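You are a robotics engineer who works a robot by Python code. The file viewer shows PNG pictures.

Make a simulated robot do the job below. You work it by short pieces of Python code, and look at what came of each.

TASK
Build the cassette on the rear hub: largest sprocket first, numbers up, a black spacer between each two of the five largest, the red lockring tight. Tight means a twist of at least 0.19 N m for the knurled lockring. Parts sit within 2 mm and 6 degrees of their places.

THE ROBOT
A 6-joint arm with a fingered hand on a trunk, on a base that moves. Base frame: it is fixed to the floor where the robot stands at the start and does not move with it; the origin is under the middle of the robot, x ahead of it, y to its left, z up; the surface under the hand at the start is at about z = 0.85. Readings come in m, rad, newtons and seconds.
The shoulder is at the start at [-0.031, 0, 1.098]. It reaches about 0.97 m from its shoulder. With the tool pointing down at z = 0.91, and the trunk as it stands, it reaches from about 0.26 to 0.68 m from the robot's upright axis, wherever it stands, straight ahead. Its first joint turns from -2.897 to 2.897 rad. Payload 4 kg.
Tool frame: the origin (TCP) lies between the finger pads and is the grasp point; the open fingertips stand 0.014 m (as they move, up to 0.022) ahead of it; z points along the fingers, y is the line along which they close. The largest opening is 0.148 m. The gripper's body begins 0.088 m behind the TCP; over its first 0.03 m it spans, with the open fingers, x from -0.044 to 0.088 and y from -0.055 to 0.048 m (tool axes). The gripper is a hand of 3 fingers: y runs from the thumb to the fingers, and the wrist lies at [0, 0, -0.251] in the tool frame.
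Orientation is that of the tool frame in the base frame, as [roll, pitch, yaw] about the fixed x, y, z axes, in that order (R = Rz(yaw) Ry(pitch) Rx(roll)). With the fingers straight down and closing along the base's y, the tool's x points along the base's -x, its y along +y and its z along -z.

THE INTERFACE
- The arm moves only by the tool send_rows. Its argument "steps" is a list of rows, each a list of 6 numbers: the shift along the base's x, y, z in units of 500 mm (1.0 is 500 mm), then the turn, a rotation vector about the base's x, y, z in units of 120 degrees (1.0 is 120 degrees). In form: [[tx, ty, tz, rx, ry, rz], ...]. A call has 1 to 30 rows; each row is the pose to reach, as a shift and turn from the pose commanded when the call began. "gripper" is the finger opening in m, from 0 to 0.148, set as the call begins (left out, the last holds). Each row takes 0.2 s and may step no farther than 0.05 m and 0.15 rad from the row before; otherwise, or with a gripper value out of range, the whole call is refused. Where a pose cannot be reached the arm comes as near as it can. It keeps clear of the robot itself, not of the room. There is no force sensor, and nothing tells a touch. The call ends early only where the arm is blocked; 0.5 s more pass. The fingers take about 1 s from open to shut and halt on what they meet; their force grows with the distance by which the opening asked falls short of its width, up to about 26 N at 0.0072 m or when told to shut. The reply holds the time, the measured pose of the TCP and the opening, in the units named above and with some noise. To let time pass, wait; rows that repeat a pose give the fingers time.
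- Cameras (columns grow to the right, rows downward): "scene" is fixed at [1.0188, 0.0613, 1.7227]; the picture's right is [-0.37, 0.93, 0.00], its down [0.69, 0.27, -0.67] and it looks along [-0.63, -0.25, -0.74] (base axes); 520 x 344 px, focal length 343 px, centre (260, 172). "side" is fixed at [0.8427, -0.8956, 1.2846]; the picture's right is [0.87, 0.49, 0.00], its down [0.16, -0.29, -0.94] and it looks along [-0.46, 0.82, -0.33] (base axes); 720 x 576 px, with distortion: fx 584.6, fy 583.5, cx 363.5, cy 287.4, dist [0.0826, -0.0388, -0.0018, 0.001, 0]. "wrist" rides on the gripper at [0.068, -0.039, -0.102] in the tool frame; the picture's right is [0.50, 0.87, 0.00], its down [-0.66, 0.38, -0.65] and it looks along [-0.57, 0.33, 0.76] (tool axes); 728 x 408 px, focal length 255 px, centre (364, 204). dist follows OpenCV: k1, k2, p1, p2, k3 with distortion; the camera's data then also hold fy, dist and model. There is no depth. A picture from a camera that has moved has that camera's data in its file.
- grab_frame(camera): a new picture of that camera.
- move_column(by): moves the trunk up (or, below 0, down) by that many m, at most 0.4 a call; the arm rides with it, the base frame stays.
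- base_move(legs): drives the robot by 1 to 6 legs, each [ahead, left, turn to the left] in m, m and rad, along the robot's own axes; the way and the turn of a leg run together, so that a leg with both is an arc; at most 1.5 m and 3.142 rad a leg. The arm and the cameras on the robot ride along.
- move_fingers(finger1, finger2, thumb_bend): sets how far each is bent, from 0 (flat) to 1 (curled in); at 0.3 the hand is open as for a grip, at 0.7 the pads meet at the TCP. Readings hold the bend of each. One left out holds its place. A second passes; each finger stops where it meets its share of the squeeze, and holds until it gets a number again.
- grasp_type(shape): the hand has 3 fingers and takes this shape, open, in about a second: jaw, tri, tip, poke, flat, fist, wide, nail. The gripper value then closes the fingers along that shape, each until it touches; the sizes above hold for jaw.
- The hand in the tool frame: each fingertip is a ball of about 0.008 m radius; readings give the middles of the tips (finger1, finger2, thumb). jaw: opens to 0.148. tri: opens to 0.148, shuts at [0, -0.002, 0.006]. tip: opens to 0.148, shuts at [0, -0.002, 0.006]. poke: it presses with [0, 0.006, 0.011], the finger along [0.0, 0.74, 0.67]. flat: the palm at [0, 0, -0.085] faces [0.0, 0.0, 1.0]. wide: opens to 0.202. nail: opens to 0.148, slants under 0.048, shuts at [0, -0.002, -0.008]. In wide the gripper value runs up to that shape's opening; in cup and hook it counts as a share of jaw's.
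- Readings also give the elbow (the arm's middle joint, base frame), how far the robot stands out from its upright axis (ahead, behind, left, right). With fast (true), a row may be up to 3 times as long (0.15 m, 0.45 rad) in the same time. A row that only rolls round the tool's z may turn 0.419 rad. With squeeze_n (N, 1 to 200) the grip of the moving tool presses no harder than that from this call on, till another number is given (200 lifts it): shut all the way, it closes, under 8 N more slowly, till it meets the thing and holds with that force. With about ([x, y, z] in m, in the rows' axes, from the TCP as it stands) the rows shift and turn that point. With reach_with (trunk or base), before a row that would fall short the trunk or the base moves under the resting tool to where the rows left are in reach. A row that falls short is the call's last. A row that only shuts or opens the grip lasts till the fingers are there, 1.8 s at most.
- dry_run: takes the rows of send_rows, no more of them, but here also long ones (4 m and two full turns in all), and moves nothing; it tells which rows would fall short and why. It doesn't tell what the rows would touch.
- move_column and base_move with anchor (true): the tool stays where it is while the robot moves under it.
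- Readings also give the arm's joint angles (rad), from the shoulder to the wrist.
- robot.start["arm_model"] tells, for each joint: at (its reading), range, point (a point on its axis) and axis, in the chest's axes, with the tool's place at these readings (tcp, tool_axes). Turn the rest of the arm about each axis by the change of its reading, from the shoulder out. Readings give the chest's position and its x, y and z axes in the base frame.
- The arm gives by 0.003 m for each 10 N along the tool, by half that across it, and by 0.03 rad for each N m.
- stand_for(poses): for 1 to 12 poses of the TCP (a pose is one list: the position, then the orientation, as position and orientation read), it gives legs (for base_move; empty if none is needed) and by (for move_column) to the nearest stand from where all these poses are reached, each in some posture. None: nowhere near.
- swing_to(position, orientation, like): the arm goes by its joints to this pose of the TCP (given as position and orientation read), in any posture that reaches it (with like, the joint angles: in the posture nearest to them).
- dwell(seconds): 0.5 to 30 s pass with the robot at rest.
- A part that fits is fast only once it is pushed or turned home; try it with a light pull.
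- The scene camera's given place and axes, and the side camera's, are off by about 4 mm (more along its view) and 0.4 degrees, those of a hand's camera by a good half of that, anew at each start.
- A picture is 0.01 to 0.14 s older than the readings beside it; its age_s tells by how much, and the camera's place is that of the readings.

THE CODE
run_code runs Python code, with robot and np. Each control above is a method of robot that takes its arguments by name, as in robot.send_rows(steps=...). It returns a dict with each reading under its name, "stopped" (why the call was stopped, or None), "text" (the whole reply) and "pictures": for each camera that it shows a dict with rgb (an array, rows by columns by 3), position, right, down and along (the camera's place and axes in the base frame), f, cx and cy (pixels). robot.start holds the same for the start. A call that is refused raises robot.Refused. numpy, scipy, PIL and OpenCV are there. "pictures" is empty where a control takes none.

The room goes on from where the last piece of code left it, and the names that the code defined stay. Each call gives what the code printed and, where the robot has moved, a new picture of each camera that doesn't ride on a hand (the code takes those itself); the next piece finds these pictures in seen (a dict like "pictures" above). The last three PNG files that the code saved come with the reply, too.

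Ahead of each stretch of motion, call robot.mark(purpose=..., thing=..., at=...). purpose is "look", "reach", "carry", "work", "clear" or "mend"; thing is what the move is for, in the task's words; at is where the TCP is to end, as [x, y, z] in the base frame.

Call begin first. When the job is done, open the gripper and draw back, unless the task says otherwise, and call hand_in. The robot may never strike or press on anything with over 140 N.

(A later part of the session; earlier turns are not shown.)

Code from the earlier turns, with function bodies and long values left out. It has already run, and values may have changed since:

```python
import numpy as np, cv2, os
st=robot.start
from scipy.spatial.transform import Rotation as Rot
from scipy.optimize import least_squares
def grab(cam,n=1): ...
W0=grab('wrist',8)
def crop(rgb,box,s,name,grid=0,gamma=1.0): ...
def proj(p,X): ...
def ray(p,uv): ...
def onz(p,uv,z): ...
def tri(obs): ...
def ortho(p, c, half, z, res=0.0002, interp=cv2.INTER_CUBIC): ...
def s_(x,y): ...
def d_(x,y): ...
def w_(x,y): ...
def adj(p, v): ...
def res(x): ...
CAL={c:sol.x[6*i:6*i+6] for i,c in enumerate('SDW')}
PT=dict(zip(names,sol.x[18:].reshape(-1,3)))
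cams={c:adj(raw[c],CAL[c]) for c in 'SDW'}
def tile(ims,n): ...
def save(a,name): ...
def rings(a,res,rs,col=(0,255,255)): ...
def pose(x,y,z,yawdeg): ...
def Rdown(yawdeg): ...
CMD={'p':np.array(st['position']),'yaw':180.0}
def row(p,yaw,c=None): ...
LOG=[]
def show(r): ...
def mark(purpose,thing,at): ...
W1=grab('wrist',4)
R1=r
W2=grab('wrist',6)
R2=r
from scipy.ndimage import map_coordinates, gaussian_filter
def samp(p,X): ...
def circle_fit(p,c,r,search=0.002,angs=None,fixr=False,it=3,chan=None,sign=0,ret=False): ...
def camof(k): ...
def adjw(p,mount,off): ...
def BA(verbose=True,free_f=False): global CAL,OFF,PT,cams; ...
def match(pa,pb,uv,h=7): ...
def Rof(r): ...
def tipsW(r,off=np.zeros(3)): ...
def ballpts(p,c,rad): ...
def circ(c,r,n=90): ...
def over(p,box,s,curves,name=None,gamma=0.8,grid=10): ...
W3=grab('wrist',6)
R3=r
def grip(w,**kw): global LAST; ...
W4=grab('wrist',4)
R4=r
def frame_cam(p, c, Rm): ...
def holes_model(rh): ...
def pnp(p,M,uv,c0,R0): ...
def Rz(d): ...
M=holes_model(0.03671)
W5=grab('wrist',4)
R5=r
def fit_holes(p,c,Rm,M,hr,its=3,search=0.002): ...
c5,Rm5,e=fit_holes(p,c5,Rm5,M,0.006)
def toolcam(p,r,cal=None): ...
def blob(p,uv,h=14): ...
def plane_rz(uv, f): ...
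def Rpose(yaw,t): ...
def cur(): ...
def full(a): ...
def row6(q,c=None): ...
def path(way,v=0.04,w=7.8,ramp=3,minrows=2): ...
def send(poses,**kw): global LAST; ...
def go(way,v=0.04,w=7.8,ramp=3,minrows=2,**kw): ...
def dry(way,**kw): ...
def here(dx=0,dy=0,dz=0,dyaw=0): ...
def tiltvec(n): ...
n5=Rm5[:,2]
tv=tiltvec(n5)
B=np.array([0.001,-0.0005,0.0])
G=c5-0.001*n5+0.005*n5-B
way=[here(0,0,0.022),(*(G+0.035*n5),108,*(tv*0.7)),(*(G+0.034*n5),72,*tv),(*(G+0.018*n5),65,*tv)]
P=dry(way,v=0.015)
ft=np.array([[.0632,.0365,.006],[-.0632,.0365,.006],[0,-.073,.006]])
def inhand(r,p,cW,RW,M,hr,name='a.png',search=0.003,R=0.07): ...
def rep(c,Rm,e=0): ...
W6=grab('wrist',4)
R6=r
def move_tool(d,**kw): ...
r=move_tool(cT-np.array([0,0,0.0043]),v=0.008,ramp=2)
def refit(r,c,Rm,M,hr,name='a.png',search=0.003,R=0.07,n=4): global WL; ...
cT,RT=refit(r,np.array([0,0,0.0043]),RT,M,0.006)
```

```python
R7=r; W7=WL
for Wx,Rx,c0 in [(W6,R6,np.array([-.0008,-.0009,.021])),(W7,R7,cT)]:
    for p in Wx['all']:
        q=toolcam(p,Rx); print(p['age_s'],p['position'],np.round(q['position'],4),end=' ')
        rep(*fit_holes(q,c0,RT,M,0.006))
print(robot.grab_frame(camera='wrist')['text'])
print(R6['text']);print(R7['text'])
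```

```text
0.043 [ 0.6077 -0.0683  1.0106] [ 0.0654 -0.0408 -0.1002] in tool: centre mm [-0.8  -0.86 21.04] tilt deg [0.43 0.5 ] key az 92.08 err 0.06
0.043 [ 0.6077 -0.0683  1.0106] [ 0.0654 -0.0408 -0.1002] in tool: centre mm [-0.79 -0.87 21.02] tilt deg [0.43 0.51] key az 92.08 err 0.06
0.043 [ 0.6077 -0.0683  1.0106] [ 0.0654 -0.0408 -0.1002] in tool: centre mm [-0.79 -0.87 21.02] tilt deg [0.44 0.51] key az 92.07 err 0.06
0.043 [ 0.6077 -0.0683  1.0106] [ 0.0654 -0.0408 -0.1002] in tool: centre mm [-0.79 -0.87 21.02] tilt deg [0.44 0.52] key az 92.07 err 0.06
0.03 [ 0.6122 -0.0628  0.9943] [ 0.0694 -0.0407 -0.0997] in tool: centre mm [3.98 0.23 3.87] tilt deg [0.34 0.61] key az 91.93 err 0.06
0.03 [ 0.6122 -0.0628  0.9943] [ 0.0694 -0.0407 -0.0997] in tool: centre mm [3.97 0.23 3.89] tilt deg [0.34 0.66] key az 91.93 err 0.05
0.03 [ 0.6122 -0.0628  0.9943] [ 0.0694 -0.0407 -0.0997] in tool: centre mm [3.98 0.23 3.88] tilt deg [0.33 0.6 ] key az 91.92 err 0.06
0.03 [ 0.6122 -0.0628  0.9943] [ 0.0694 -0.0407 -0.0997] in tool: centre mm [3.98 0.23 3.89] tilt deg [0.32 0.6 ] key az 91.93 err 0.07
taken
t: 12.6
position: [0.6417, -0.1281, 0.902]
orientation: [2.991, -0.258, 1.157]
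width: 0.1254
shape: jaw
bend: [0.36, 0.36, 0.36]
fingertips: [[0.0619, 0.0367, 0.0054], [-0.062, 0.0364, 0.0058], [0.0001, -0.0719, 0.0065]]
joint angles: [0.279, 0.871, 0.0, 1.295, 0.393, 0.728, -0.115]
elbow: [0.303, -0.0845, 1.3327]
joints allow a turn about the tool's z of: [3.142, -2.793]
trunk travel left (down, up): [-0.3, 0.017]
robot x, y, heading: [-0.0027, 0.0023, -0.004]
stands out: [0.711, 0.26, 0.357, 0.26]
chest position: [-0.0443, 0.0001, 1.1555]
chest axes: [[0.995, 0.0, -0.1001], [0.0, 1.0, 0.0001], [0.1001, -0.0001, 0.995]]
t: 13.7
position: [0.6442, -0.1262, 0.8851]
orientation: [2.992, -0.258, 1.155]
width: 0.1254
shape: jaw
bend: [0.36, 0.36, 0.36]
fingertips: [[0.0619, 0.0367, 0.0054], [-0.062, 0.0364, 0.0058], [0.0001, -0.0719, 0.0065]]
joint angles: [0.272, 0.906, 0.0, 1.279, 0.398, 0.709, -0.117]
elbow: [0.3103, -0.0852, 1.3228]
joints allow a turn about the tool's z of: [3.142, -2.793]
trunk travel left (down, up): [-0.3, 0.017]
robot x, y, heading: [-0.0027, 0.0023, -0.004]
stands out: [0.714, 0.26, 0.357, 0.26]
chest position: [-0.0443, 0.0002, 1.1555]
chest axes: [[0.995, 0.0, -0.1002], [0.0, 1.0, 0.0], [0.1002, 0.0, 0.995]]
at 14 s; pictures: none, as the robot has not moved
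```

```python
samples=[(W0,st),(W1,R1),(W2,R2),(W3,R3),(W4,R4),(W5,R5),(W6,R6),(W7,R7)]
qs=[frame_cam(p,np.array(r_['position']),Rof(r_)) for p,r_ in samples]
print(np.round([q['position'] for q in qs],4), np.mean([q['position'] for q in qs],0))
print([np.round(np.mean([q[k] for q in qs],0),4) for k in ['right','down','along']],np.std([q['along'] for q in qs],0))
NOM=dict(position=np.array([0.0678,-0.0391,-0.102]),f=W0['f'],cx=364.,cy=204.)
for k in ['right','down','along']: NOM[k]=np.mean([q[k] for q in qs],0)
NOM=adj(NOM,np.zeros(6))
def toolcam(p,r=None):
    q=adj(NOM,CAL['W']); q['rgb']=p['rgb']; return q
def tcp_of(p):
    A=np.stack([p[k] for k in['right','down','along']],1); Bm=np.stack([NOM[k] for k in['right','down','along']],1)
    Rm=Rot.from_matrix(A@Bm.T).as_matrix(); return p['position']-Rm@NOM['position'],Rm
for (p,r_) in samples: print(np.round(tcp_of(p)[0],4),r_['position'])
rep(*fit_holes(toolcam(W3),np.array([0,0,.003]),Rof(R3).T@Rz(-27),M,0.006,search=0.003))
cT,RT,e=fit_holes(toolcam(W7),np.array([0,0.001,.003]),RT,M,0.006,search=0.003); rep(cT,RT,e)
r=grip(0.111,squeeze_n=8)
cT,RT=refit(r,cT,RT,M,0.006)
crop(WL['rgb'],(130,30,620,320),3,'b.png')
```

```text
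[[ 0.0673 -0.0383 -0.102 ]
 [ 0.0674 -0.0396 -0.1017]
 [ 0.0676 -0.0393 -0.1022]
 [ 0.0665 -0.0396 -0.1003]
 [ 0.0684 -0.0397 -0.1017]
 [ 0.0684 -0.0398 -0.1017]
 [ 0.0674 -0.0404 -0.1017]
 [ 0.0714 -0.0402 -0.1012]] [ 0.06805791 -0.03961835 -0.10156108]
[array([ 0.4994,  0.8663, -0.0005]), array([-0.6554,  0.3774, -0.6542]), array([-0.5666,  0.3271,  0.7563])] [0.00119473 0.00113932 0.00083848]
[ 0.2978 -0.175   1.2155] [0.2971, -0.1757, 1.2154]
[ 0.2963 -0.1757  1.2155] [0.296, -0.1749, 1.2159]
[ 0.6542 -0.1198  0.9251] [0.6542, -0.1196, 0.9249]
[ 0.6506 -0.1224  0.8803] [0.6502, -0.1211, 0.882]
[ 0.6509 -0.1213  0.877 ] [0.6517, -0.1217, 0.8774]
[ 0.6508 -0.1213  0.8775] [0.6517, -0.1217, 0.8779]
[ 0.6403 -0.1279  0.9015] [0.6417, -0.1281, 0.902]
[ 0.6447 -0.1226  0.8852] [0.6442, -0.1262, 0.8851]
in tool: centre mm [0.43 1.07 1.51] tilt deg [0.   0.08] key az 150.13 err 0.03
in tool: centre mm [0.57 1.36 3.25] tilt deg [0.5  0.66] key az 92.04 err 0.06
{'t': 15.0, 'position': [0.6458, -0.1262, 0.8866], 'orientation': [2.99, -0.258, 1.155], 'width': 0.1127, 'bend': [0.4, 0.4, 0.39], 'fingertips': [[0.0555, 0.0326, 0.0054], [-0.0551, 0.0321, 0.0059], [0.0006, -0.0632, 0.0071]], 'stopped': None} q [ 0.27  0.9   0.    1.28  0.4   0.71 -0.12] base [-0.0027, 0.0023, -0.004] chest [-0.0444, 0.0001, 1.1555]
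in tool: centre mm [0.52 0.31 4.65] tilt deg [0.42 0.71] key az 91.95 err 0.09
at 15 s; pictures: scene, side, a.png, b.png
```

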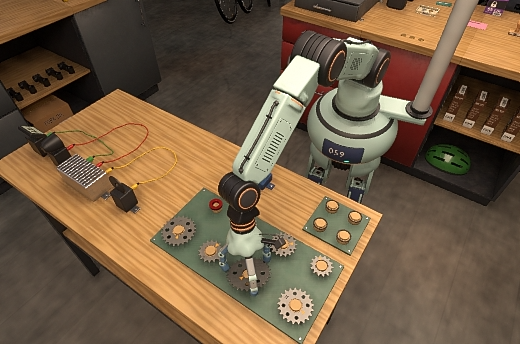

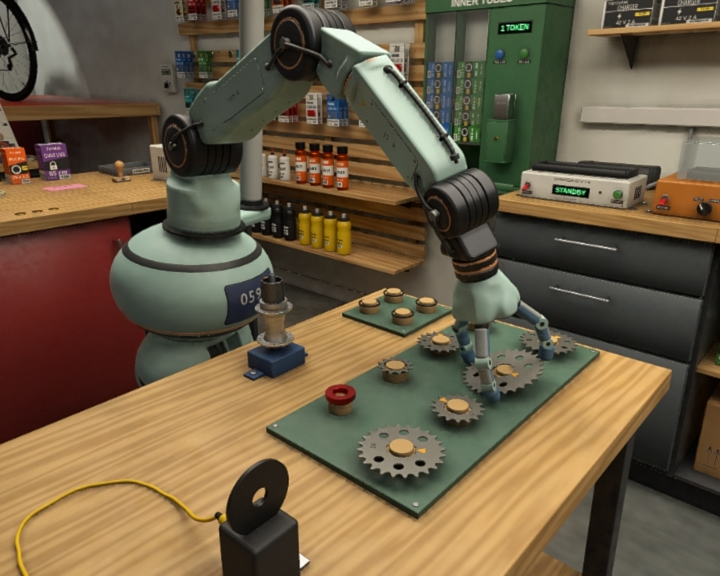

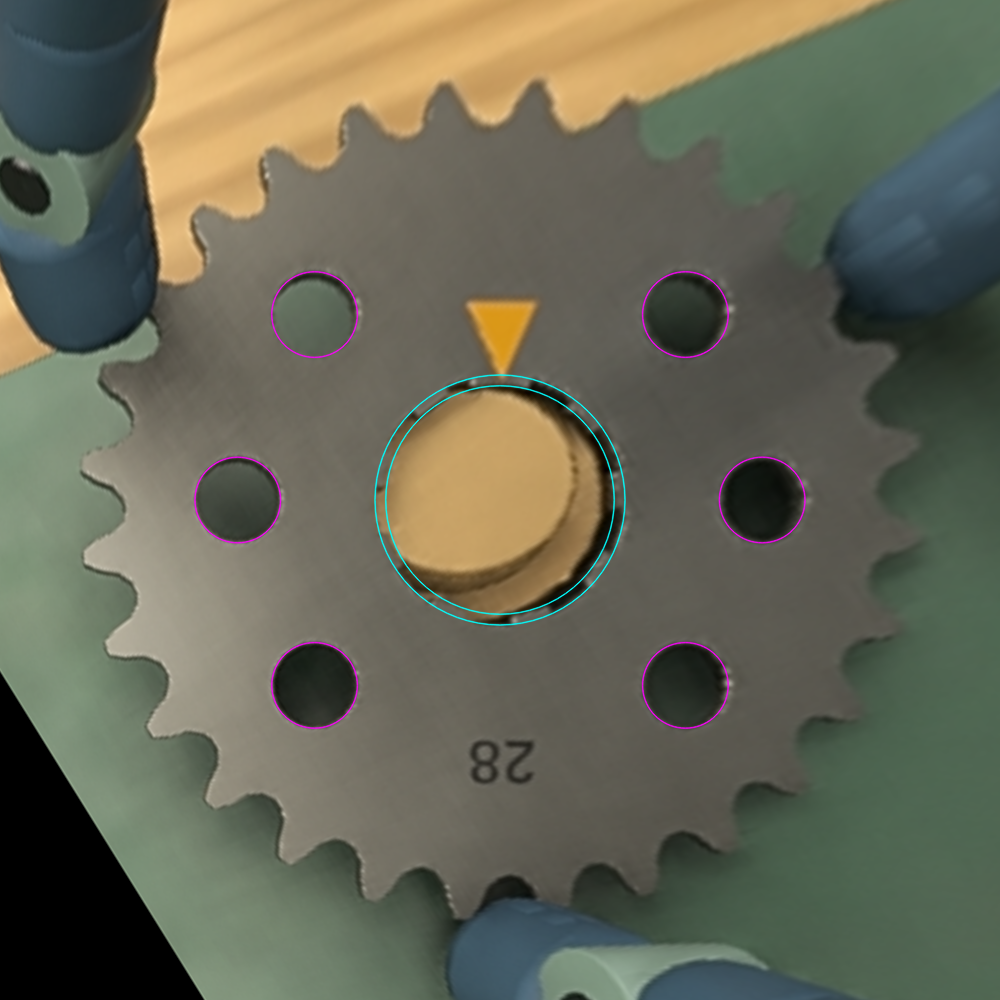

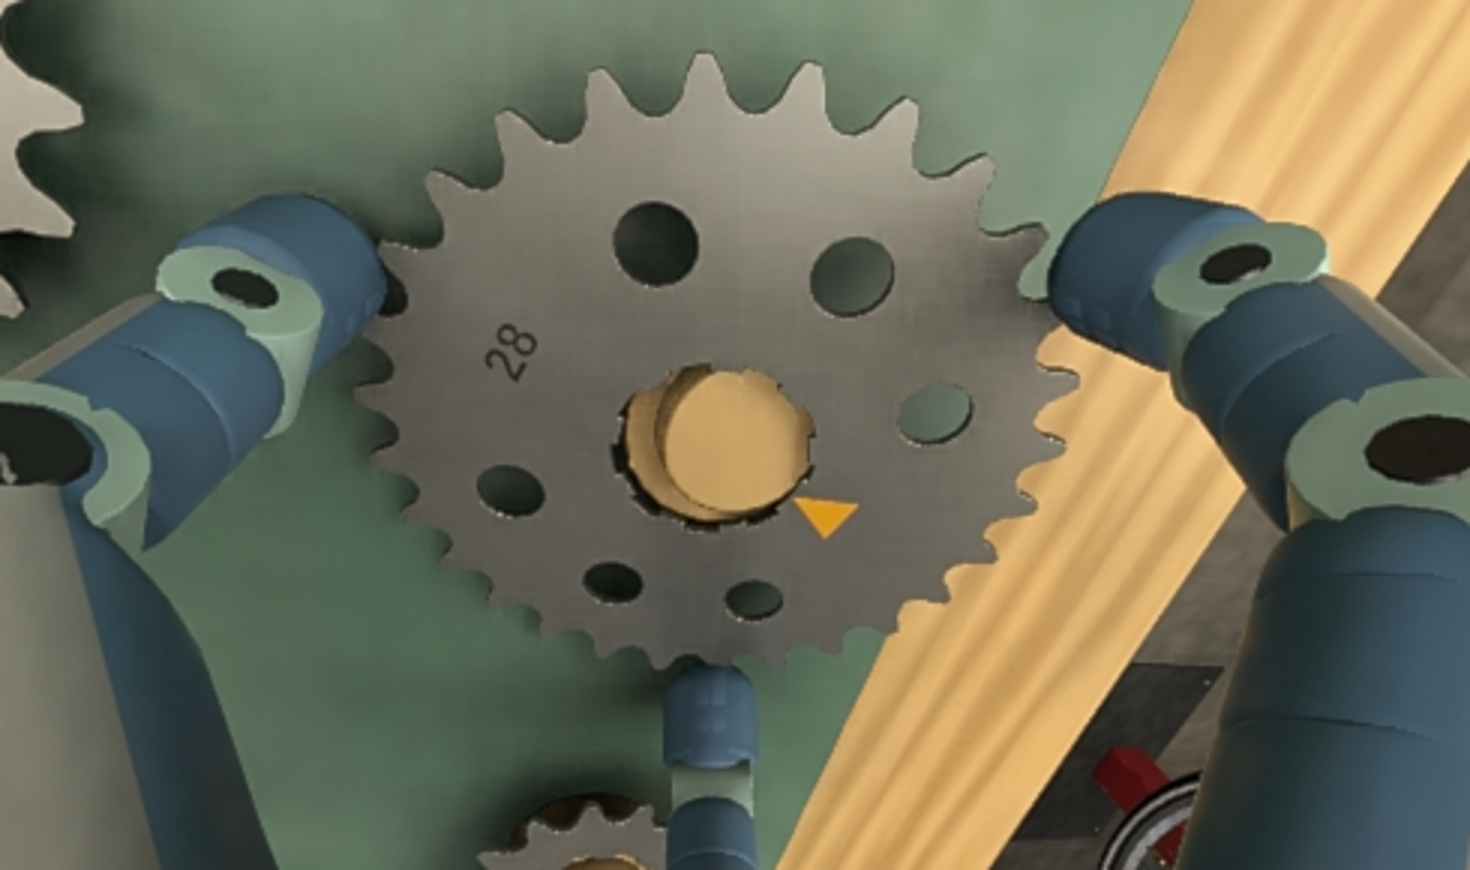

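```python
r=grip(0.1078,squeeze_n=10)
cT,RT=refit(r,cT,RT,M,0.006,name=None)
print(tcp_of(WL)[0])
crop(WL['rgb'],(130,30,620,320),3,'b.png')
```

```text
{'t': 15.7, 'position': [0.6442, -0.1255, 0.8888], 'orientation': [2.987, -0.255, 1.156], 'width': 0.1057, 'bend': [0.44, 0.44, 0.41], 'fingertips': [[0.0486, 0.0282, 0.0072], [-0.049, 0.0292, 0.0065], [0.0001, -0.0621, 0.0073]], 'stopped': None} q [ 0.27  0.9   0.    1.28  0.4   0.71 -0.12] base [-0.0028, 0.0023, -0.004] chest [-0.0455, 0.0004, 1.1557]
in tool: centre mm [1.15 2.23 8.19] tilt deg [ 0.04 -4.03] key az 91.57 err 0.07
[ 0.64365376 -0.12495109  0.88939074]
at 16 s; pictures: scene, side, b.png
```

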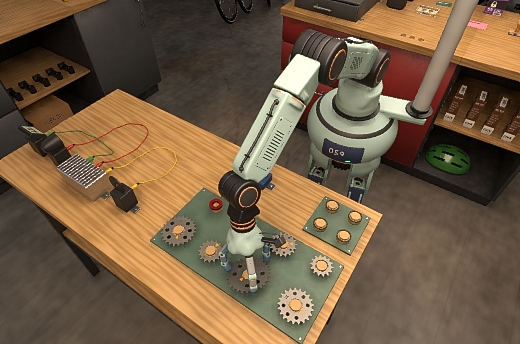

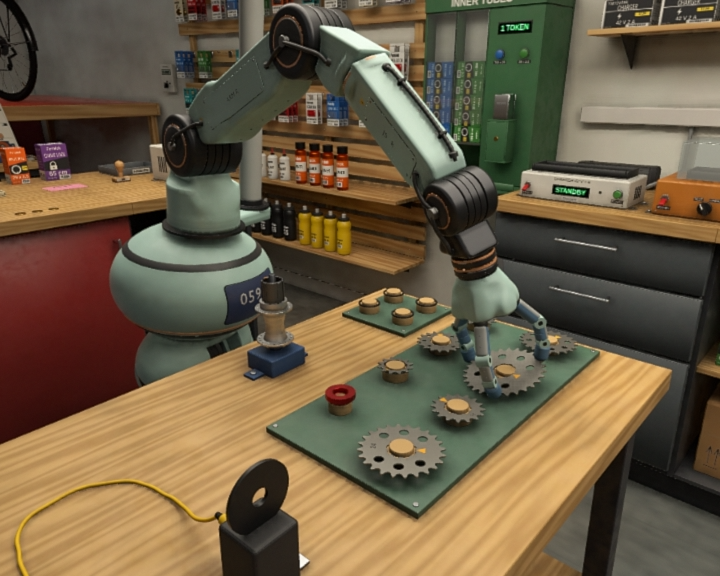

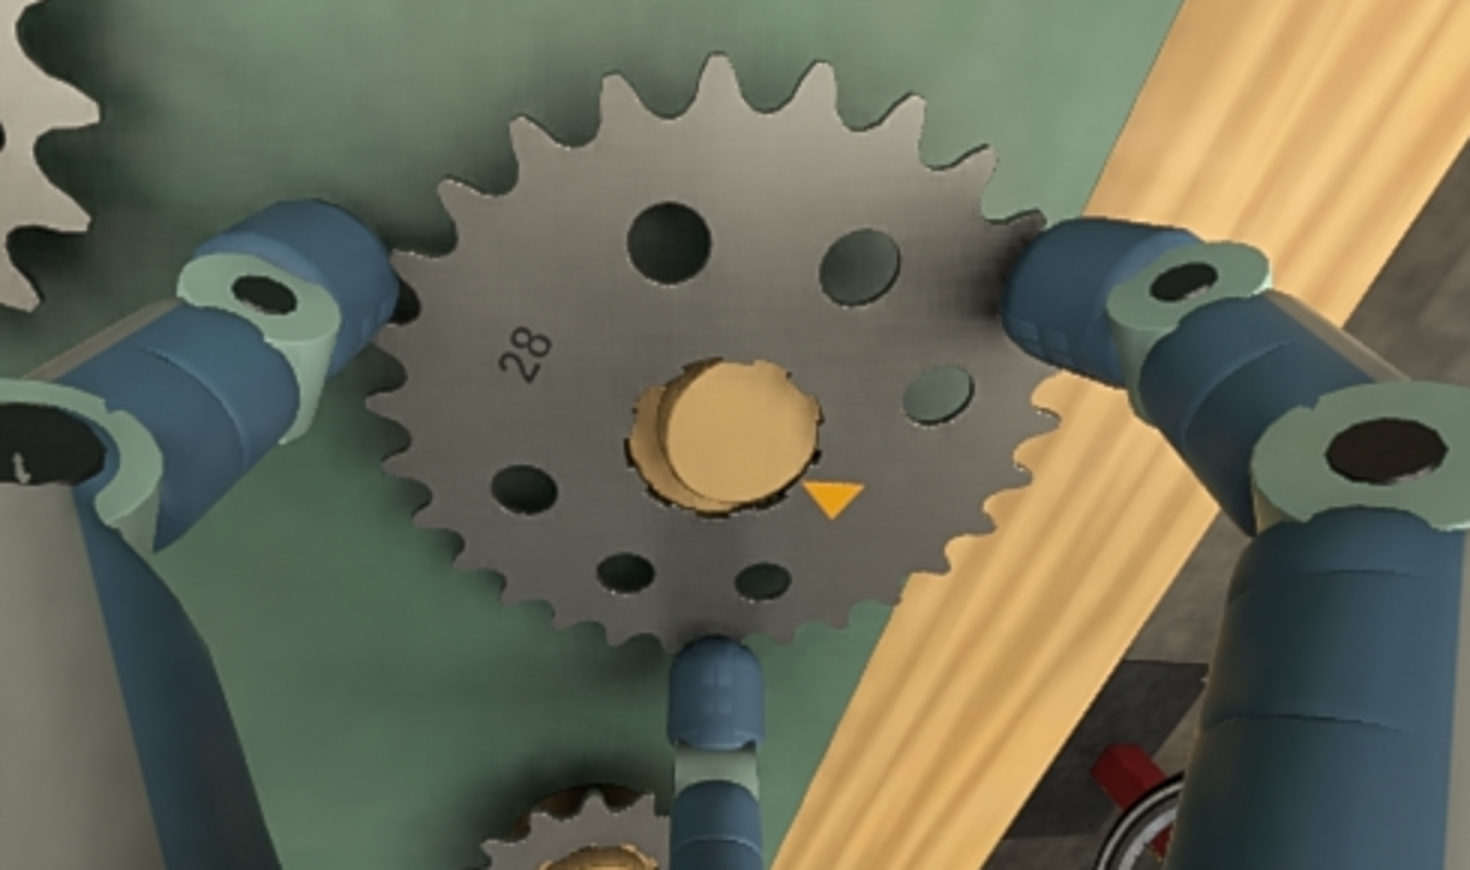

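```python
R8=r; W8=WL; D8=grab('side',10); S8=grab('scene',8)
# place the hand in the fitted world by the static peg, then draw tool-frame rulers
TC=toolcam(W8)
tw,Rw=tcp_of(W8)
pw=adj(W8,CAL['W']); cc,rr,e=circle_fit(pw,PT['p28'],0.0141,0.002,angs=np.arange(120,300,6),fixr=True); print(cc-PT['p28'],e)
T=np.array(R8['fingertips'])
pD=frame_cam(adj(D8,CAL['D']),tw-(cc-PT['p28']),Rw)
def rz(az,r,z): return np.stack([np.array(r)*np.cos(np.radians(az)),np.array(r)*np.sin(np.radians(az)),np.array(z)],-1)
curves=[ballpts(pD,t,0.008) for t in T]+[rz(30,[.045,.08],[z,z]) for z in(-.01,0,.01)]
over(pD,(515,305,570,375),16,curves,'a.png',0.6)
over(TC,(440,80,570,180),10,[ballpts(TC,T[0],0.008)]+[rz(30,[.04,.08],[z,z]) for z in(-.01,0,.01)],'b.png',0.5)
over(TC,(335,225,405,300),12,[ballpts(TC,T[1],0.008)],'c.png',0.5)
```

```text
[ 0.00032349 -0.00037739  0.        ] 0.10735667714780427
at 16 s; pictures: a.png, b.png, c.png
```

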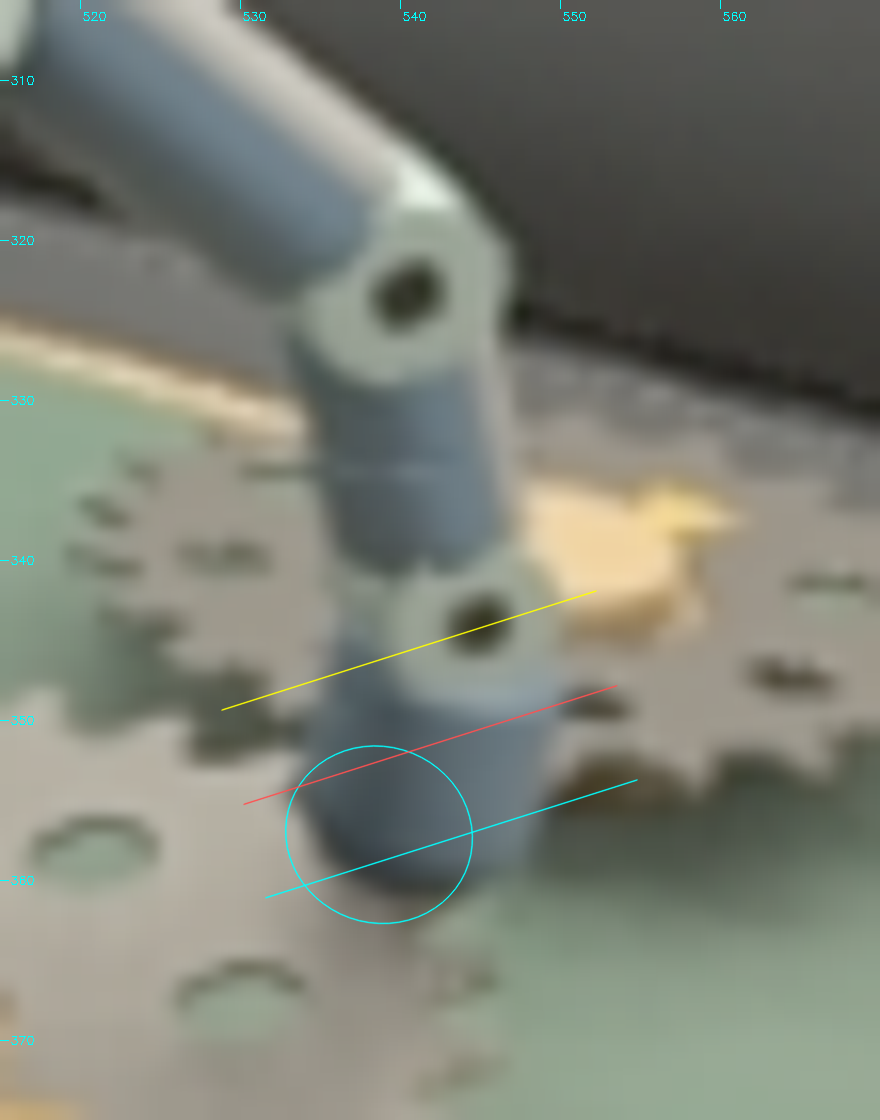

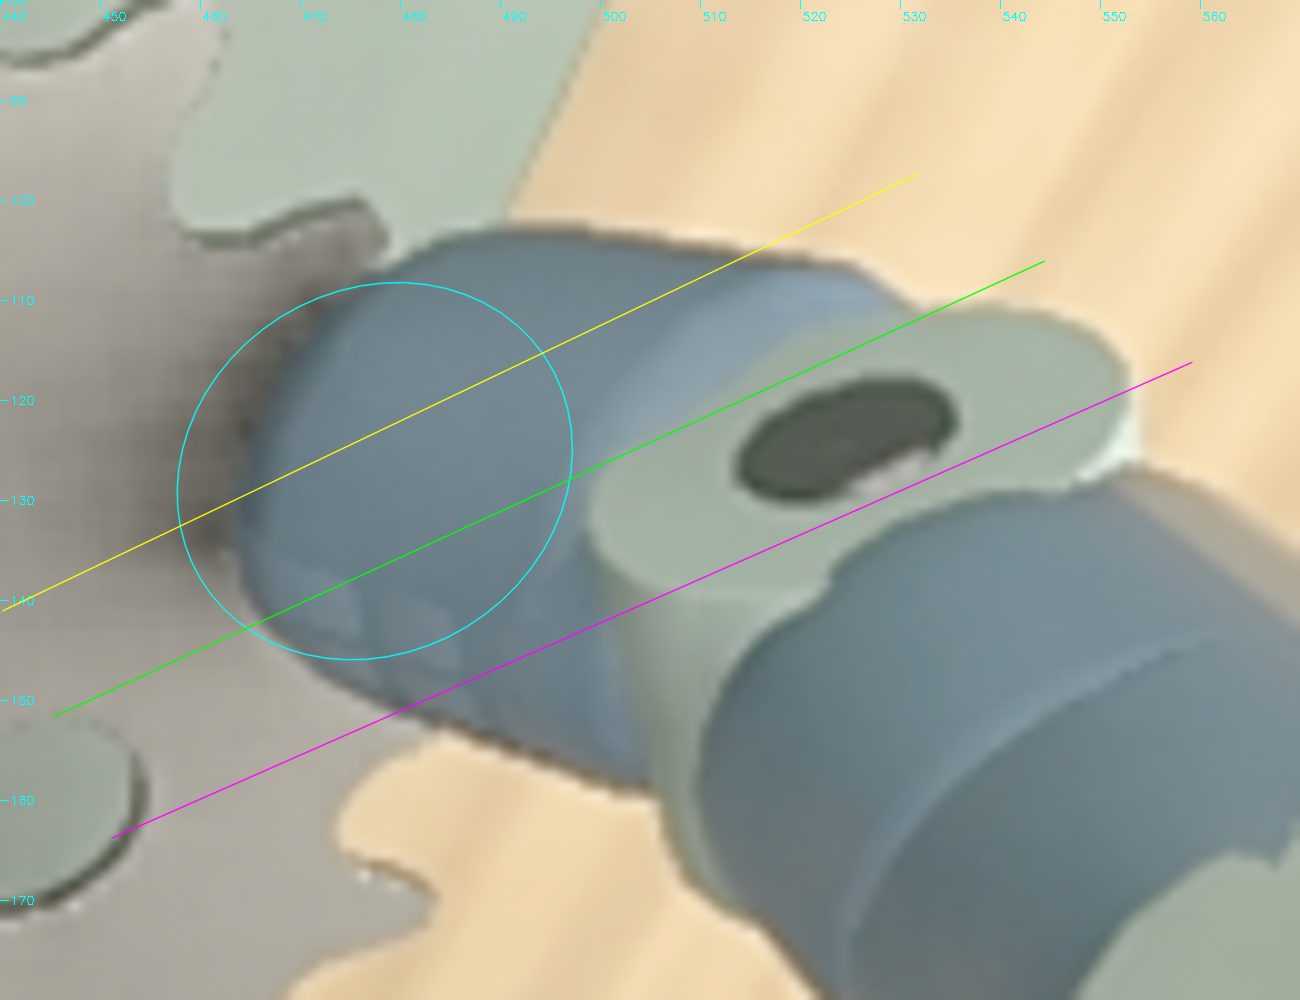

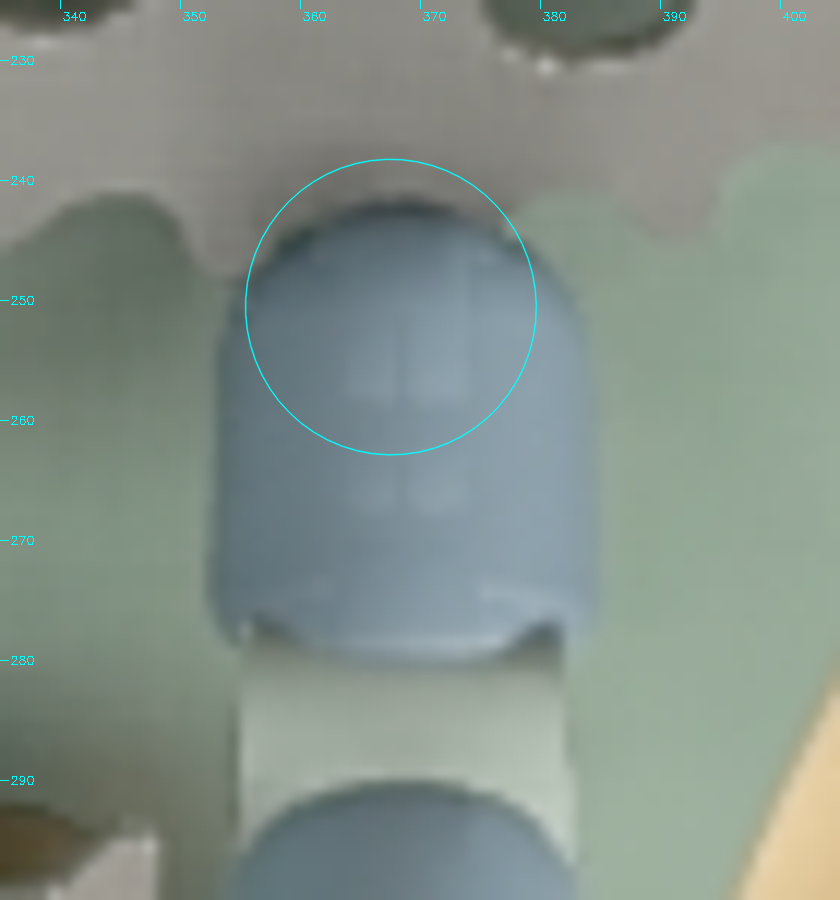

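```python
def padmask(rgb):
    a=cv2.resize(rgb,None,fx=4,fy=4,interpolation=cv2.INTER_CUBIC).astype(float)
    return (a[...,2]-np.maximum(a[...,0],a[...,1]*0.85))
def sil(p,cen,angs,r0=4,r1=34):
    out=[]
    for a in np.radians(angs):
        rs=np.linspace(r0,r1,121); u=cen[0]+rs*np.cos(a)-.5; v=cen[1]+rs*np.sin(a)-.5
        col=np.stack([map_coordinates(p['rgb'][...,k].astype(float),[v,u],order=1) for k in range(3)],-1)
        blue=(col[:,2]-np.maximum(col[:,0],col[:,1]))/(col.sum(1)+10)
        i=np.argmax(blue<0.0)
        if i==0: continue
        g=np.linalg.norm(np.gradient(gaussian_filter(col,(1.5,0)),axis=0),axis=1); lo=max(i-8,0); j=lo+g[lo:i+8].argmax()
        out.append((u[j]+.5,v[j]+.5))
    return np.array(out)
data={}
cfg={'W0':(W0,(169,107),(569,107),(178,90),(556,90),(367,280)),'W2':(W2,(176,112),(566,110),(200,98),(535,98),(367,274)),'W5':(W5,(199,121),(551,114),(222,110),(515,108),None),'W7':(W7,(190,118),(558,112),(212,103),(523,104),(367,270)),'W8':(W8,(218,128),(524,124),(238,116),(488,125),(368,256))}
ims=[]
for k,(p,pt_,pf,ct,cf,c2) in cfg.items():
    d={}
    d['pin_th']=blob(p,pt_,8)[0]; d['pin_f1']=blob(p,pf,8)[0]
    d['th']=sil(p,ct,np.arange(-150,50,8)); d['f1']=sil(p,cf,np.arange(130,330,8))
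    if c2: d['f2']=sil(p,c2,np.arange(-195,20,10),2,22)
    data[k]=d
    a=crop(p['rgb'],(130,60,600,300),3,None,0,0.7)
    for f in ['th','f1','f2']:
        for u in d.get(f,[]): cv2.circle(a,(int((u[0]-130)*3),int((u[1]-60)*3)),2,(255,0,0),-1)
    ims.append(np.hstack([a[:330,:450],a[390:,560:860],a[:330,960:]]))
save(np.vstack(ims),'a.png')
```

```text
at 16 s; pictures: a.png
```

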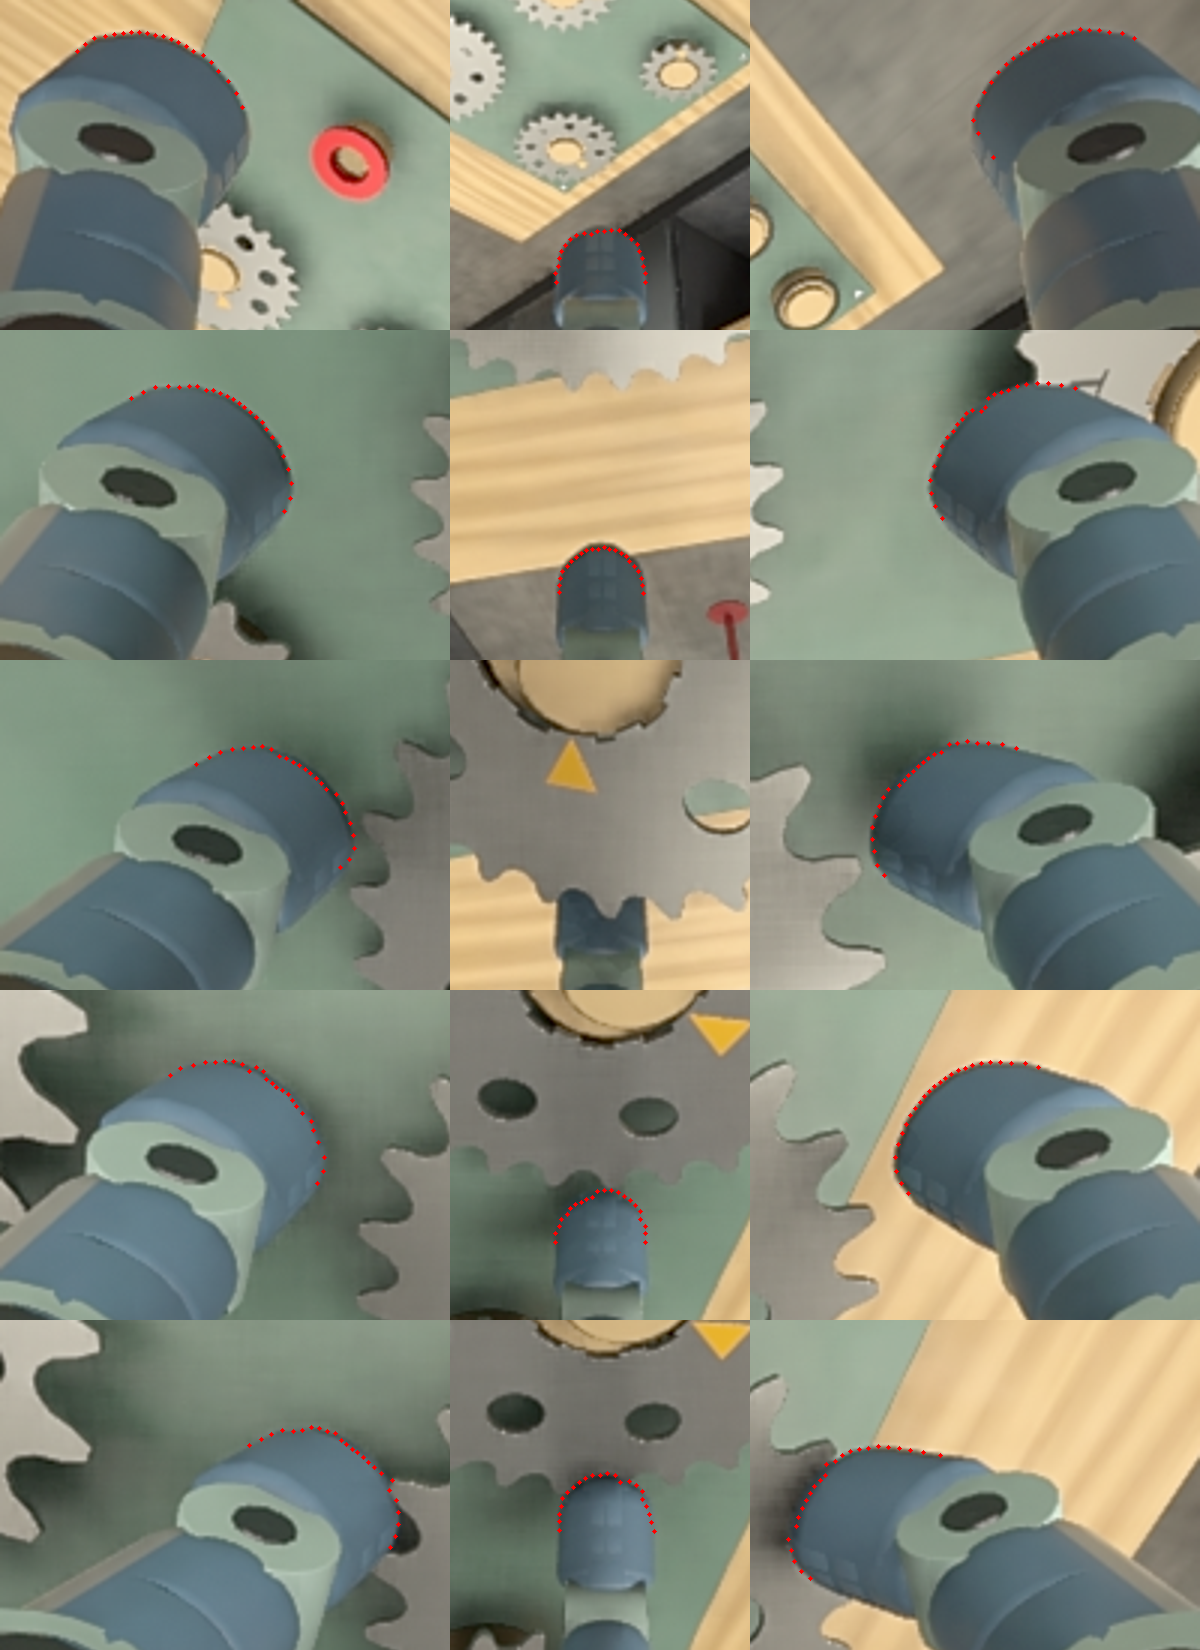

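```python
for k,(p,pt_,pf,ct,cf,c2) in cfg.items():
    data[k]['th']=sil(p,ct,np.arange(-170,70,6),4,44); data[k]['f1']=sil(p,cf,np.r_[np.arange(110 if k!='W8' else 75,345,6)],4,44)
TC=toolcam(W8)
AZ={'f1':30,'f2':150,'th':-90}
def axes(f):
    a=np.radians(AZ[f]); return np.array([np.cos(a),np.sin(a),0]),np.array([-np.sin(a),np.cos(a),0])
def pin_rz(uv,f,w,o):
    er,et=axes(f); sg=-1 if f=='f1' else 1
    d=ray(TC,uv)[0]; C=TC['position']-o; t=(sg*w-C@et)/(d@et); X=C+t*d
    return X@er,X[2]
def sdf(X,f,dip,ang,sh,o):
    er,et=axes(f); R0,kk,L,rho=sh
    ax=np.sin(ang)*er+np.array([0,0,np.cos(ang)])
    Y=X-o-(dip[0]*er+np.array([0,0,dip[1]])); s=Y@ax; q=np.linalg.norm(Y-s[...,None]*ax,axis=-1)
    a=q-(R0+kk*(s-0.015)-rho); b=s-(L-rho)
    d=np.hypot(np.maximum(a,0),np.maximum(b,0))+np.minimum(np.maximum(a,b),0)-rho
    return np.maximum(d,0.004-s)
ts=np.linspace(0.08,0.22,500)
keys=list(data)
RAYS={(k,f):TC['position']+ray(TC,data[k][f])[:,None,:]*ts[None,:,None] for k in keys for f in AZ if f in data[k]}
def resid(x,det=False):
    sh=x[:4]; w=x[4]; o=np.r_[x[5:7],0]; out=[]
    for i,k in enumerate(keys):
        for f in AZ:
            if (k,f) not in RAYS: continue
            g='th' if f=='th' else 'f1'; dip=pin_rz(data[k]['pin_'+g],g,w,o); ang=x[7+2*i+(g=='th')]
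            e=sdf(RAYS[k,f],f,dip,ang,sh,o).min(1)*1000; out.append(e)
            if det: print(k,f,'dip',np.round(np.array(dip)*1000,1),'ang',round(np.degrees(ang),1),'mad',round(np.median(np.abs(e)),2),'mean',round(np.median(e),2))
    return np.concatenate(out+[x[5:7]*1000*0.5])
x0=np.r_[0.0098,-0.03,0.028,0.006,0.008,0,0,np.radians([5,5,-5,-3,-16,-5,-12,-5,-30,-5])]
s=least_squares(resid,x0,x_scale=[.001,.02,.001,.001,.001,.001,.001]+[.03]*10,loss='cauchy',f_scale=0.25)
print(np.round(s.x[:7]*1000,2)); resid(s.x,True); FX=s.x
import matplotlib; matplotlib.use('Agg'); import matplotlib.pyplot as plt
fig,ax=plt.subplots(1,2,figsize=(14,8))
rr_,zz_=np.meshgrid(np.linspace(.04,.095,300),np.linspace(-.02,.016,300))
RD={'W0':st,'W2':R2,'W5':R5,'W7':R7,'W8':R8}
for j,f in enumerate(['f1','th']):
    for i,k in enumerate(keys):
        o=np.r_[FX[5:7],0]; er,et=axes(f); dip=pin_rz(data[k]['pin_'+f],f,FX[4],o)
        d=sdf(o+rr_[...,None]*er+zz_[...,None]*np.array([0,0,1.]),f,dip,FX[7+2*i+j],FX[:4],o)
        ax[j].contour(rr_*1000,zz_*1000,d,[0],colors=f'C{i}'); t=np.array(RD[k]['fingertips'][2*j])*1000; ax[j].plot(np.hypot(*t[:2]),t[2],'o',c=f'C{i}'); ax[j].plot(dip[0]*1000,dip[1]*1000,'x',c=f'C{i}')
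    ax[j].set_aspect(1); ax[j].invert_yaxis(); ax[j].grid(); ax[j].set_title(f)
plt.tight_layout(); plt.savefig('a.png'); plt.close()
```

```text
[  6.99  -3.67  17.94   6.97   3.64  21.39 -12.43]
W0 f1 dip [ 54.4 -42.1] ang 13.3 mad 0.09 mean -0.04
W0 f2 dip [ 54.4 -42.1] ang 13.3 mad 0.12 mean -0.06
W0 th dip [ 54.9 -42.2] ang 11.3 mad 0.08 mean -0.08
W2 f1 dip [ 53.5 -42.8] ang -0.8 mad 0.1 mean 0.09
W2 f2 dip [ 53.5 -42.8] ang -0.8 mad 0.52 mean -0.52
W2 th dip [ 53.  -42.9] ang 1.2 mad 0.09 mean 0.08
W5 f1 dip [ 51.  -42.1] ang -15.2 mad 0.19 mean 0.07
W5 th dip [ 48.4 -42.4] ang -2.5 mad 0.22 mean -0.03
W7 f1 dip [ 52.  -42.3] ang -9.7 mad 0.1 mean 0.08
W7 f2 dip [ 52.  -42.3] ang -9.7 mad 0.17 mean -0.07
W7 th dip [ 50.2 -42.5] ang 2.2 mad 0.17 mean -0.1
W8 f1 dip [ 45.6 -40.9] ang -27.2 mad 0.16 mean -0.06
W8 f2 dip [ 45.6 -40.9] ang -27.2 mad 0.44 mean 0.29
W8 th dip [ 44.4 -41.7] ang -3.7 mad 0.2 mean 0.04
Traceback (most recent call last):
  File "code29", line 34, in <module>
    import matplotlib; matplotlib.use('Agg'); import matplotlib.pyplot as plt
    ^^^^^^^^^^^^^^^^^
ModuleNotFoundError: No module named 'matplotlib'
at 16 s; pictures: none, as the robot has not moved
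```

```python
def resid2(x): return np.r_[resid(x),(x[5]*0.866-x[6]*0.5)*1e5]
s=least_squares(resid2,x0,x_scale=[.001,.02,.001,.001,.001,.001,.001]+[.03]*10,loss='soft_l1',f_scale=0.25)
print(np.round(s.x[:7]*1000,2)); resid(s.x,True); FX=s.x
rr_,zz_=np.meshgrid(np.arange(.04,.095,.0001),np.arange(-.02,.016,.0001))
RD={'W0':st,'W2':R2,'W5':R5,'W7':R7,'W8':R8}
cols=[(200,0,0),(0,150,0),(0,0,220),(200,120,0),(150,0,150)]
ims=[]
for j,f in enumerate(['f1','th']):
    im=np.full((720,1100,3),255,np.uint8)
    for z in range(-20,16,2): cv2.line(im,(0,(z+20)*20),(1100,(z+20)*20),(220,220,220),1); cv2.putText(im,str(z),(0,(z+20)*20),0,.5,(0,0,0))
    for r_ in range(40,95,5): cv2.line(im,((r_-40)*20,0),((r_-40)*20,720),(220,220,220),1); cv2.putText(im,str(r_),((r_-40)*20,715),0,.5,(0,0,0))
    for i,k in enumerate(keys):
        o=np.r_[FX[5:7],0]; er,et=axes(f); dip=pin_rz(data[k]['pin_'+f],f,FX[4],o)
        d=sdf(o+rr_[...,None]*er+zz_[...,None]*np.array([0,0,1.]),f,dip,FX[7+2*i+j],FX[:4],o)
        cs,_=cv2.findContours((d<0).astype(np.uint8),0,1); cv2.polylines(im,[c_*2 for c_ in cs],True,cols[i],1)
        t=np.array(RD[k]['fingertips'][2*j])*1000; cv2.circle(im,(int((np.hypot(*t[:2])-40)*20),int((t[2]+20)*20)),5,cols[i],-1)
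        m=d<0; rm=rr_[m].min(); print(k,f,'innermost r',round(rm*1000,1),'z',round(zz_[m&(rr_<rm+1e-6)].mean()*1000,1),'lowest',round(zz_[m].max()*1000,1),'read',np.round([np.hypot(*t[:2]),t[2]],1))
    ims.append(im)
save(np.vstack(ims),'a.png')
```

```text
[10.31 -4.39 26.77  9.66  5.87  0.29  0.51]
W0 f1 dip [ 79.9 -15. ] ang 14.8 mad 0.24 mean -0.07
W0 f2 dip [ 79.9 -15. ] ang 14.8 mad 0.16 mean -0.01
W0 th dip [ 80.7 -15.2] ang 12.3 mad 0.11 mean -0.05
W2 f1 dip [ 78.6 -16. ] ang 0.8 mad 0.2 mean 0.19
W2 f2 dip [ 78.6 -16. ] ang 0.8 mad 0.69 mean -0.69
W2 th dip [ 78.  -16.2] ang 2.3 mad 0.16 mean 0.15
W5 f1 dip [ 74.9 -14.9] ang -13.4 mad 0.28 mean 0.13
W5 th dip [ 71.2 -15.5] ang -1.3 mad 0.34 mean -0.06
W7 f1 dip [ 76.4 -15.3] ang -8.0 mad 0.14 mean 0.13
W7 f2 dip [ 76.4 -15.3] ang -8.0 mad 0.27 mean -0.05
W7 th dip [ 73.8 -15.6] ang 3.1 mad 0.27 mean -0.15
W8 f1 dip [ 67.  -13.2] ang -25.2 mad 0.18 mean -0.11
W8 f2 dip [ 67.  -13.2] ang -25.2 mad 0.66 mean 0.39
W8 th dip [ 65.3 -14.5] ang -2.8 mad 0.31 mean 0.08
W0 f1 innermost r 71.0 z -8.5 lowest 11.3 read [82.2  5.7]
W2 f1 innermost r 68.3 z -11.5 lowest 10.7 read [76.   5.4]
W5 f1 innermost r 60.7 z 1.5 lowest 11.5 read [68.1  6.1]
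W7 f1 innermost r 63.8 z 1.5 lowest 11.3 read [72.   5.4]
W8 f1 innermost r 49.5 z 1.9 lowest 12.1 read [56.2  7.2]
W0 th innermost r 71.5 z -8.9 lowest 11.2 read [82.6  5.2]
W2 th innermost r 67.8 z -11.5 lowest 10.6 read [76.   6.1]
W5 th innermost r 60.5 z 1.5 lowest 11.2 read [68.6  5.9]
W7 th innermost r 63.8 z -10.4 lowest 11.1 read [71.9  6.5]
W8 th innermost r 54.3 z 2.1 lowest 12.3 read [62.1  7.3]
at 16 s; pictures: a.png
```

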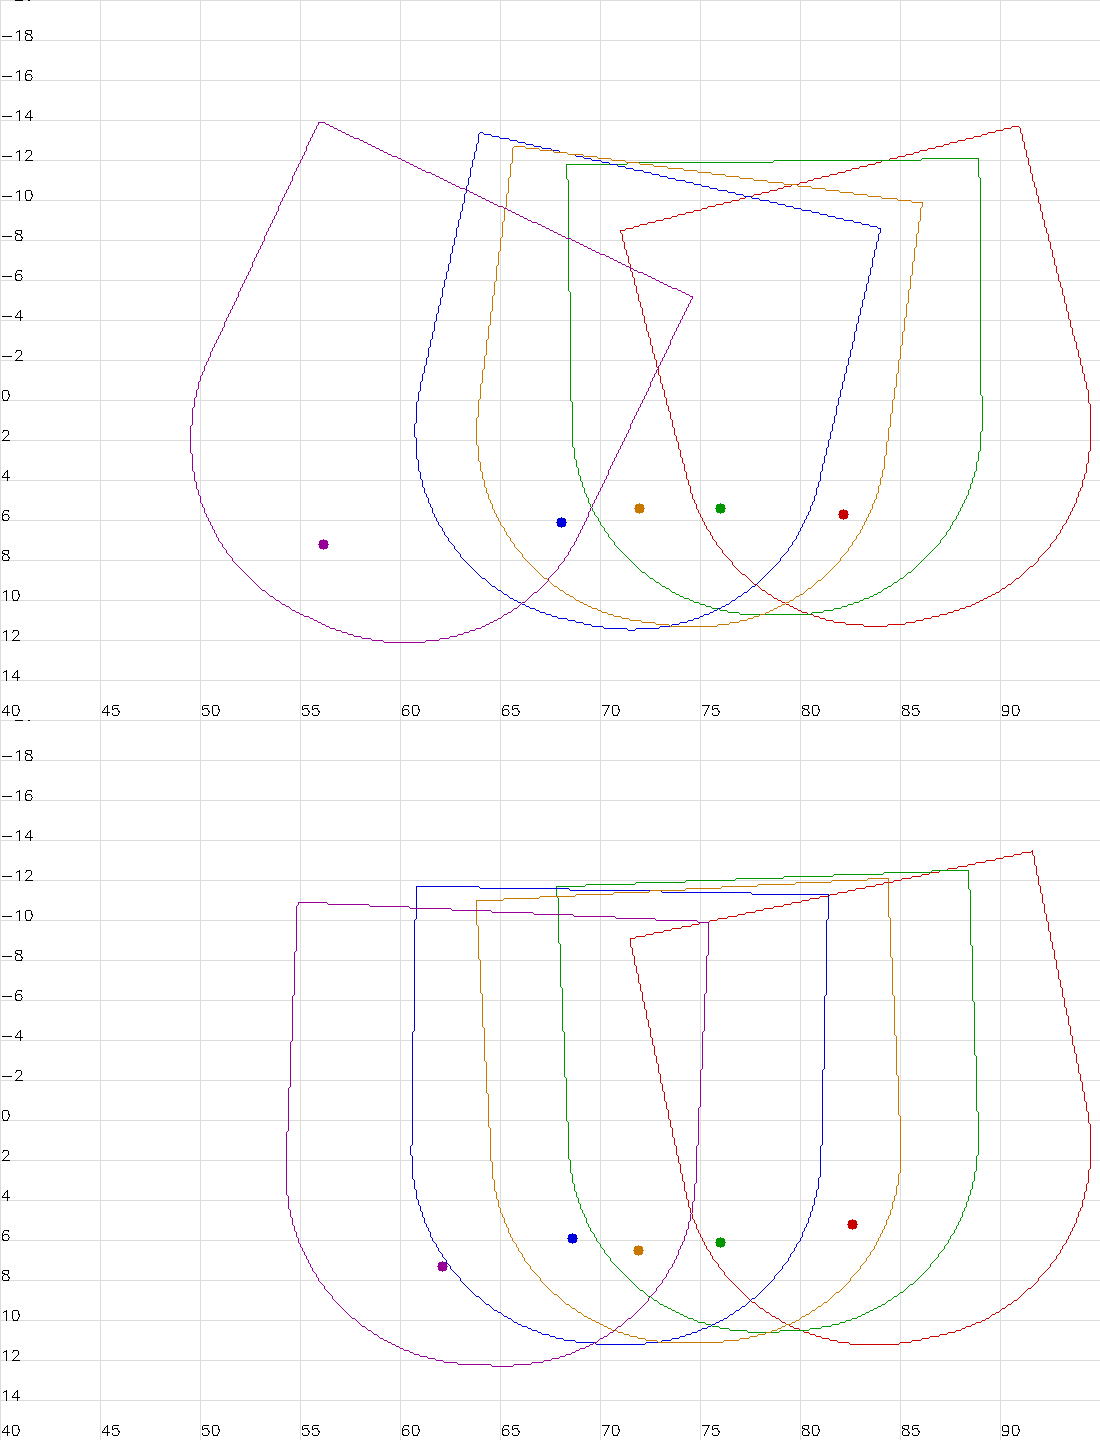

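```python
r=grip(0.121)
cT,RT=refit(r,np.array([0.0005,0.001,0.0035]),Rot.from_euler('x',-2,degrees=True).as_matrix()@RT,M,0.006,search=0.004)
W9=WL; R9=r
tw,Rw=tcp_of(W9); pw=adj(W9,CAL['W']); cc,rr,e=circle_fit(pw,PT['p28'],0.0141,0.002,angs=np.arange(120,300,6),fixr=True); print(cc-PT['p28'],e)
tw=tw-(cc-PT['p28']); print('tcp',tw,'disc',tw+Rw@cT,(Rw@RT)[:,2])
crop(WL['rgb'],(130,30,620,320),3,'b.png')
print(tri([(cams['S'],np.array(s_(355,43))),(cams['D'],np.array((266.5,427))),(cams['W'],np.array(w_(117,37)))]))
print(tri([(cams['S'],np.array(s_(32,362))),(cams['D'],np.array(d_(631,932)))]))
print(tri([(cams['S'],np.array(s_(942,291))),(cams['D'],np.array(d_(577,216))),(cams['W'],np.array(w_(910,541)))]))
```

```text
{'t': 16.8, 'position': [0.6446, -0.1244, 0.8853], 'orientation': [2.99, -0.257, 1.154], 'width': 0.1213, 'bend': [0.37, 0.37, 0.37], 'fingertips': [[0.0595, 0.036, 0.0054], [-0.0606, 0.0334, 0.0065], [0.0003, -0.0676, 0.0056]], 'stopped': None} q [ 0.27  0.9   0.    1.28  0.4   0.71 -0.12] base [-0.0027, 0.0023, -0.004] chest [-0.044, 0.0009, 1.1547]
in tool: centre mm [0.51 4.86 5.03] tilt deg [  1.31 -12.21] key az 90.95 err 0.06
[ 0.0007466  -0.00237253  0.        ] 0.3054306933828188
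tcp [ 0.64397018 -0.12333203  0.88489231] disc [ 0.64969312 -0.12414184  0.88092213] [-0.05309808 -0.27697563  0.95940872]
(array([ 0.4165284 , -0.38255371,  0.86060049]), [array([-0.07,  0.41]), array([-0.35, -0.8 ]), array([-0.22, -0.41])])
(array([ 0.65021606, -0.43229443,  0.86044723]), [array([ 0.01, -0.02]), array([0.06, 0.05])])
(array([ 0.44890574, -0.03656846,  0.8602888 ]), [array([0.36, 0.08]), array([-0.21, -0.11]), array([-0.53, -0.05])])
at 17 s; pictures: scene, side, a.png, b.png
```

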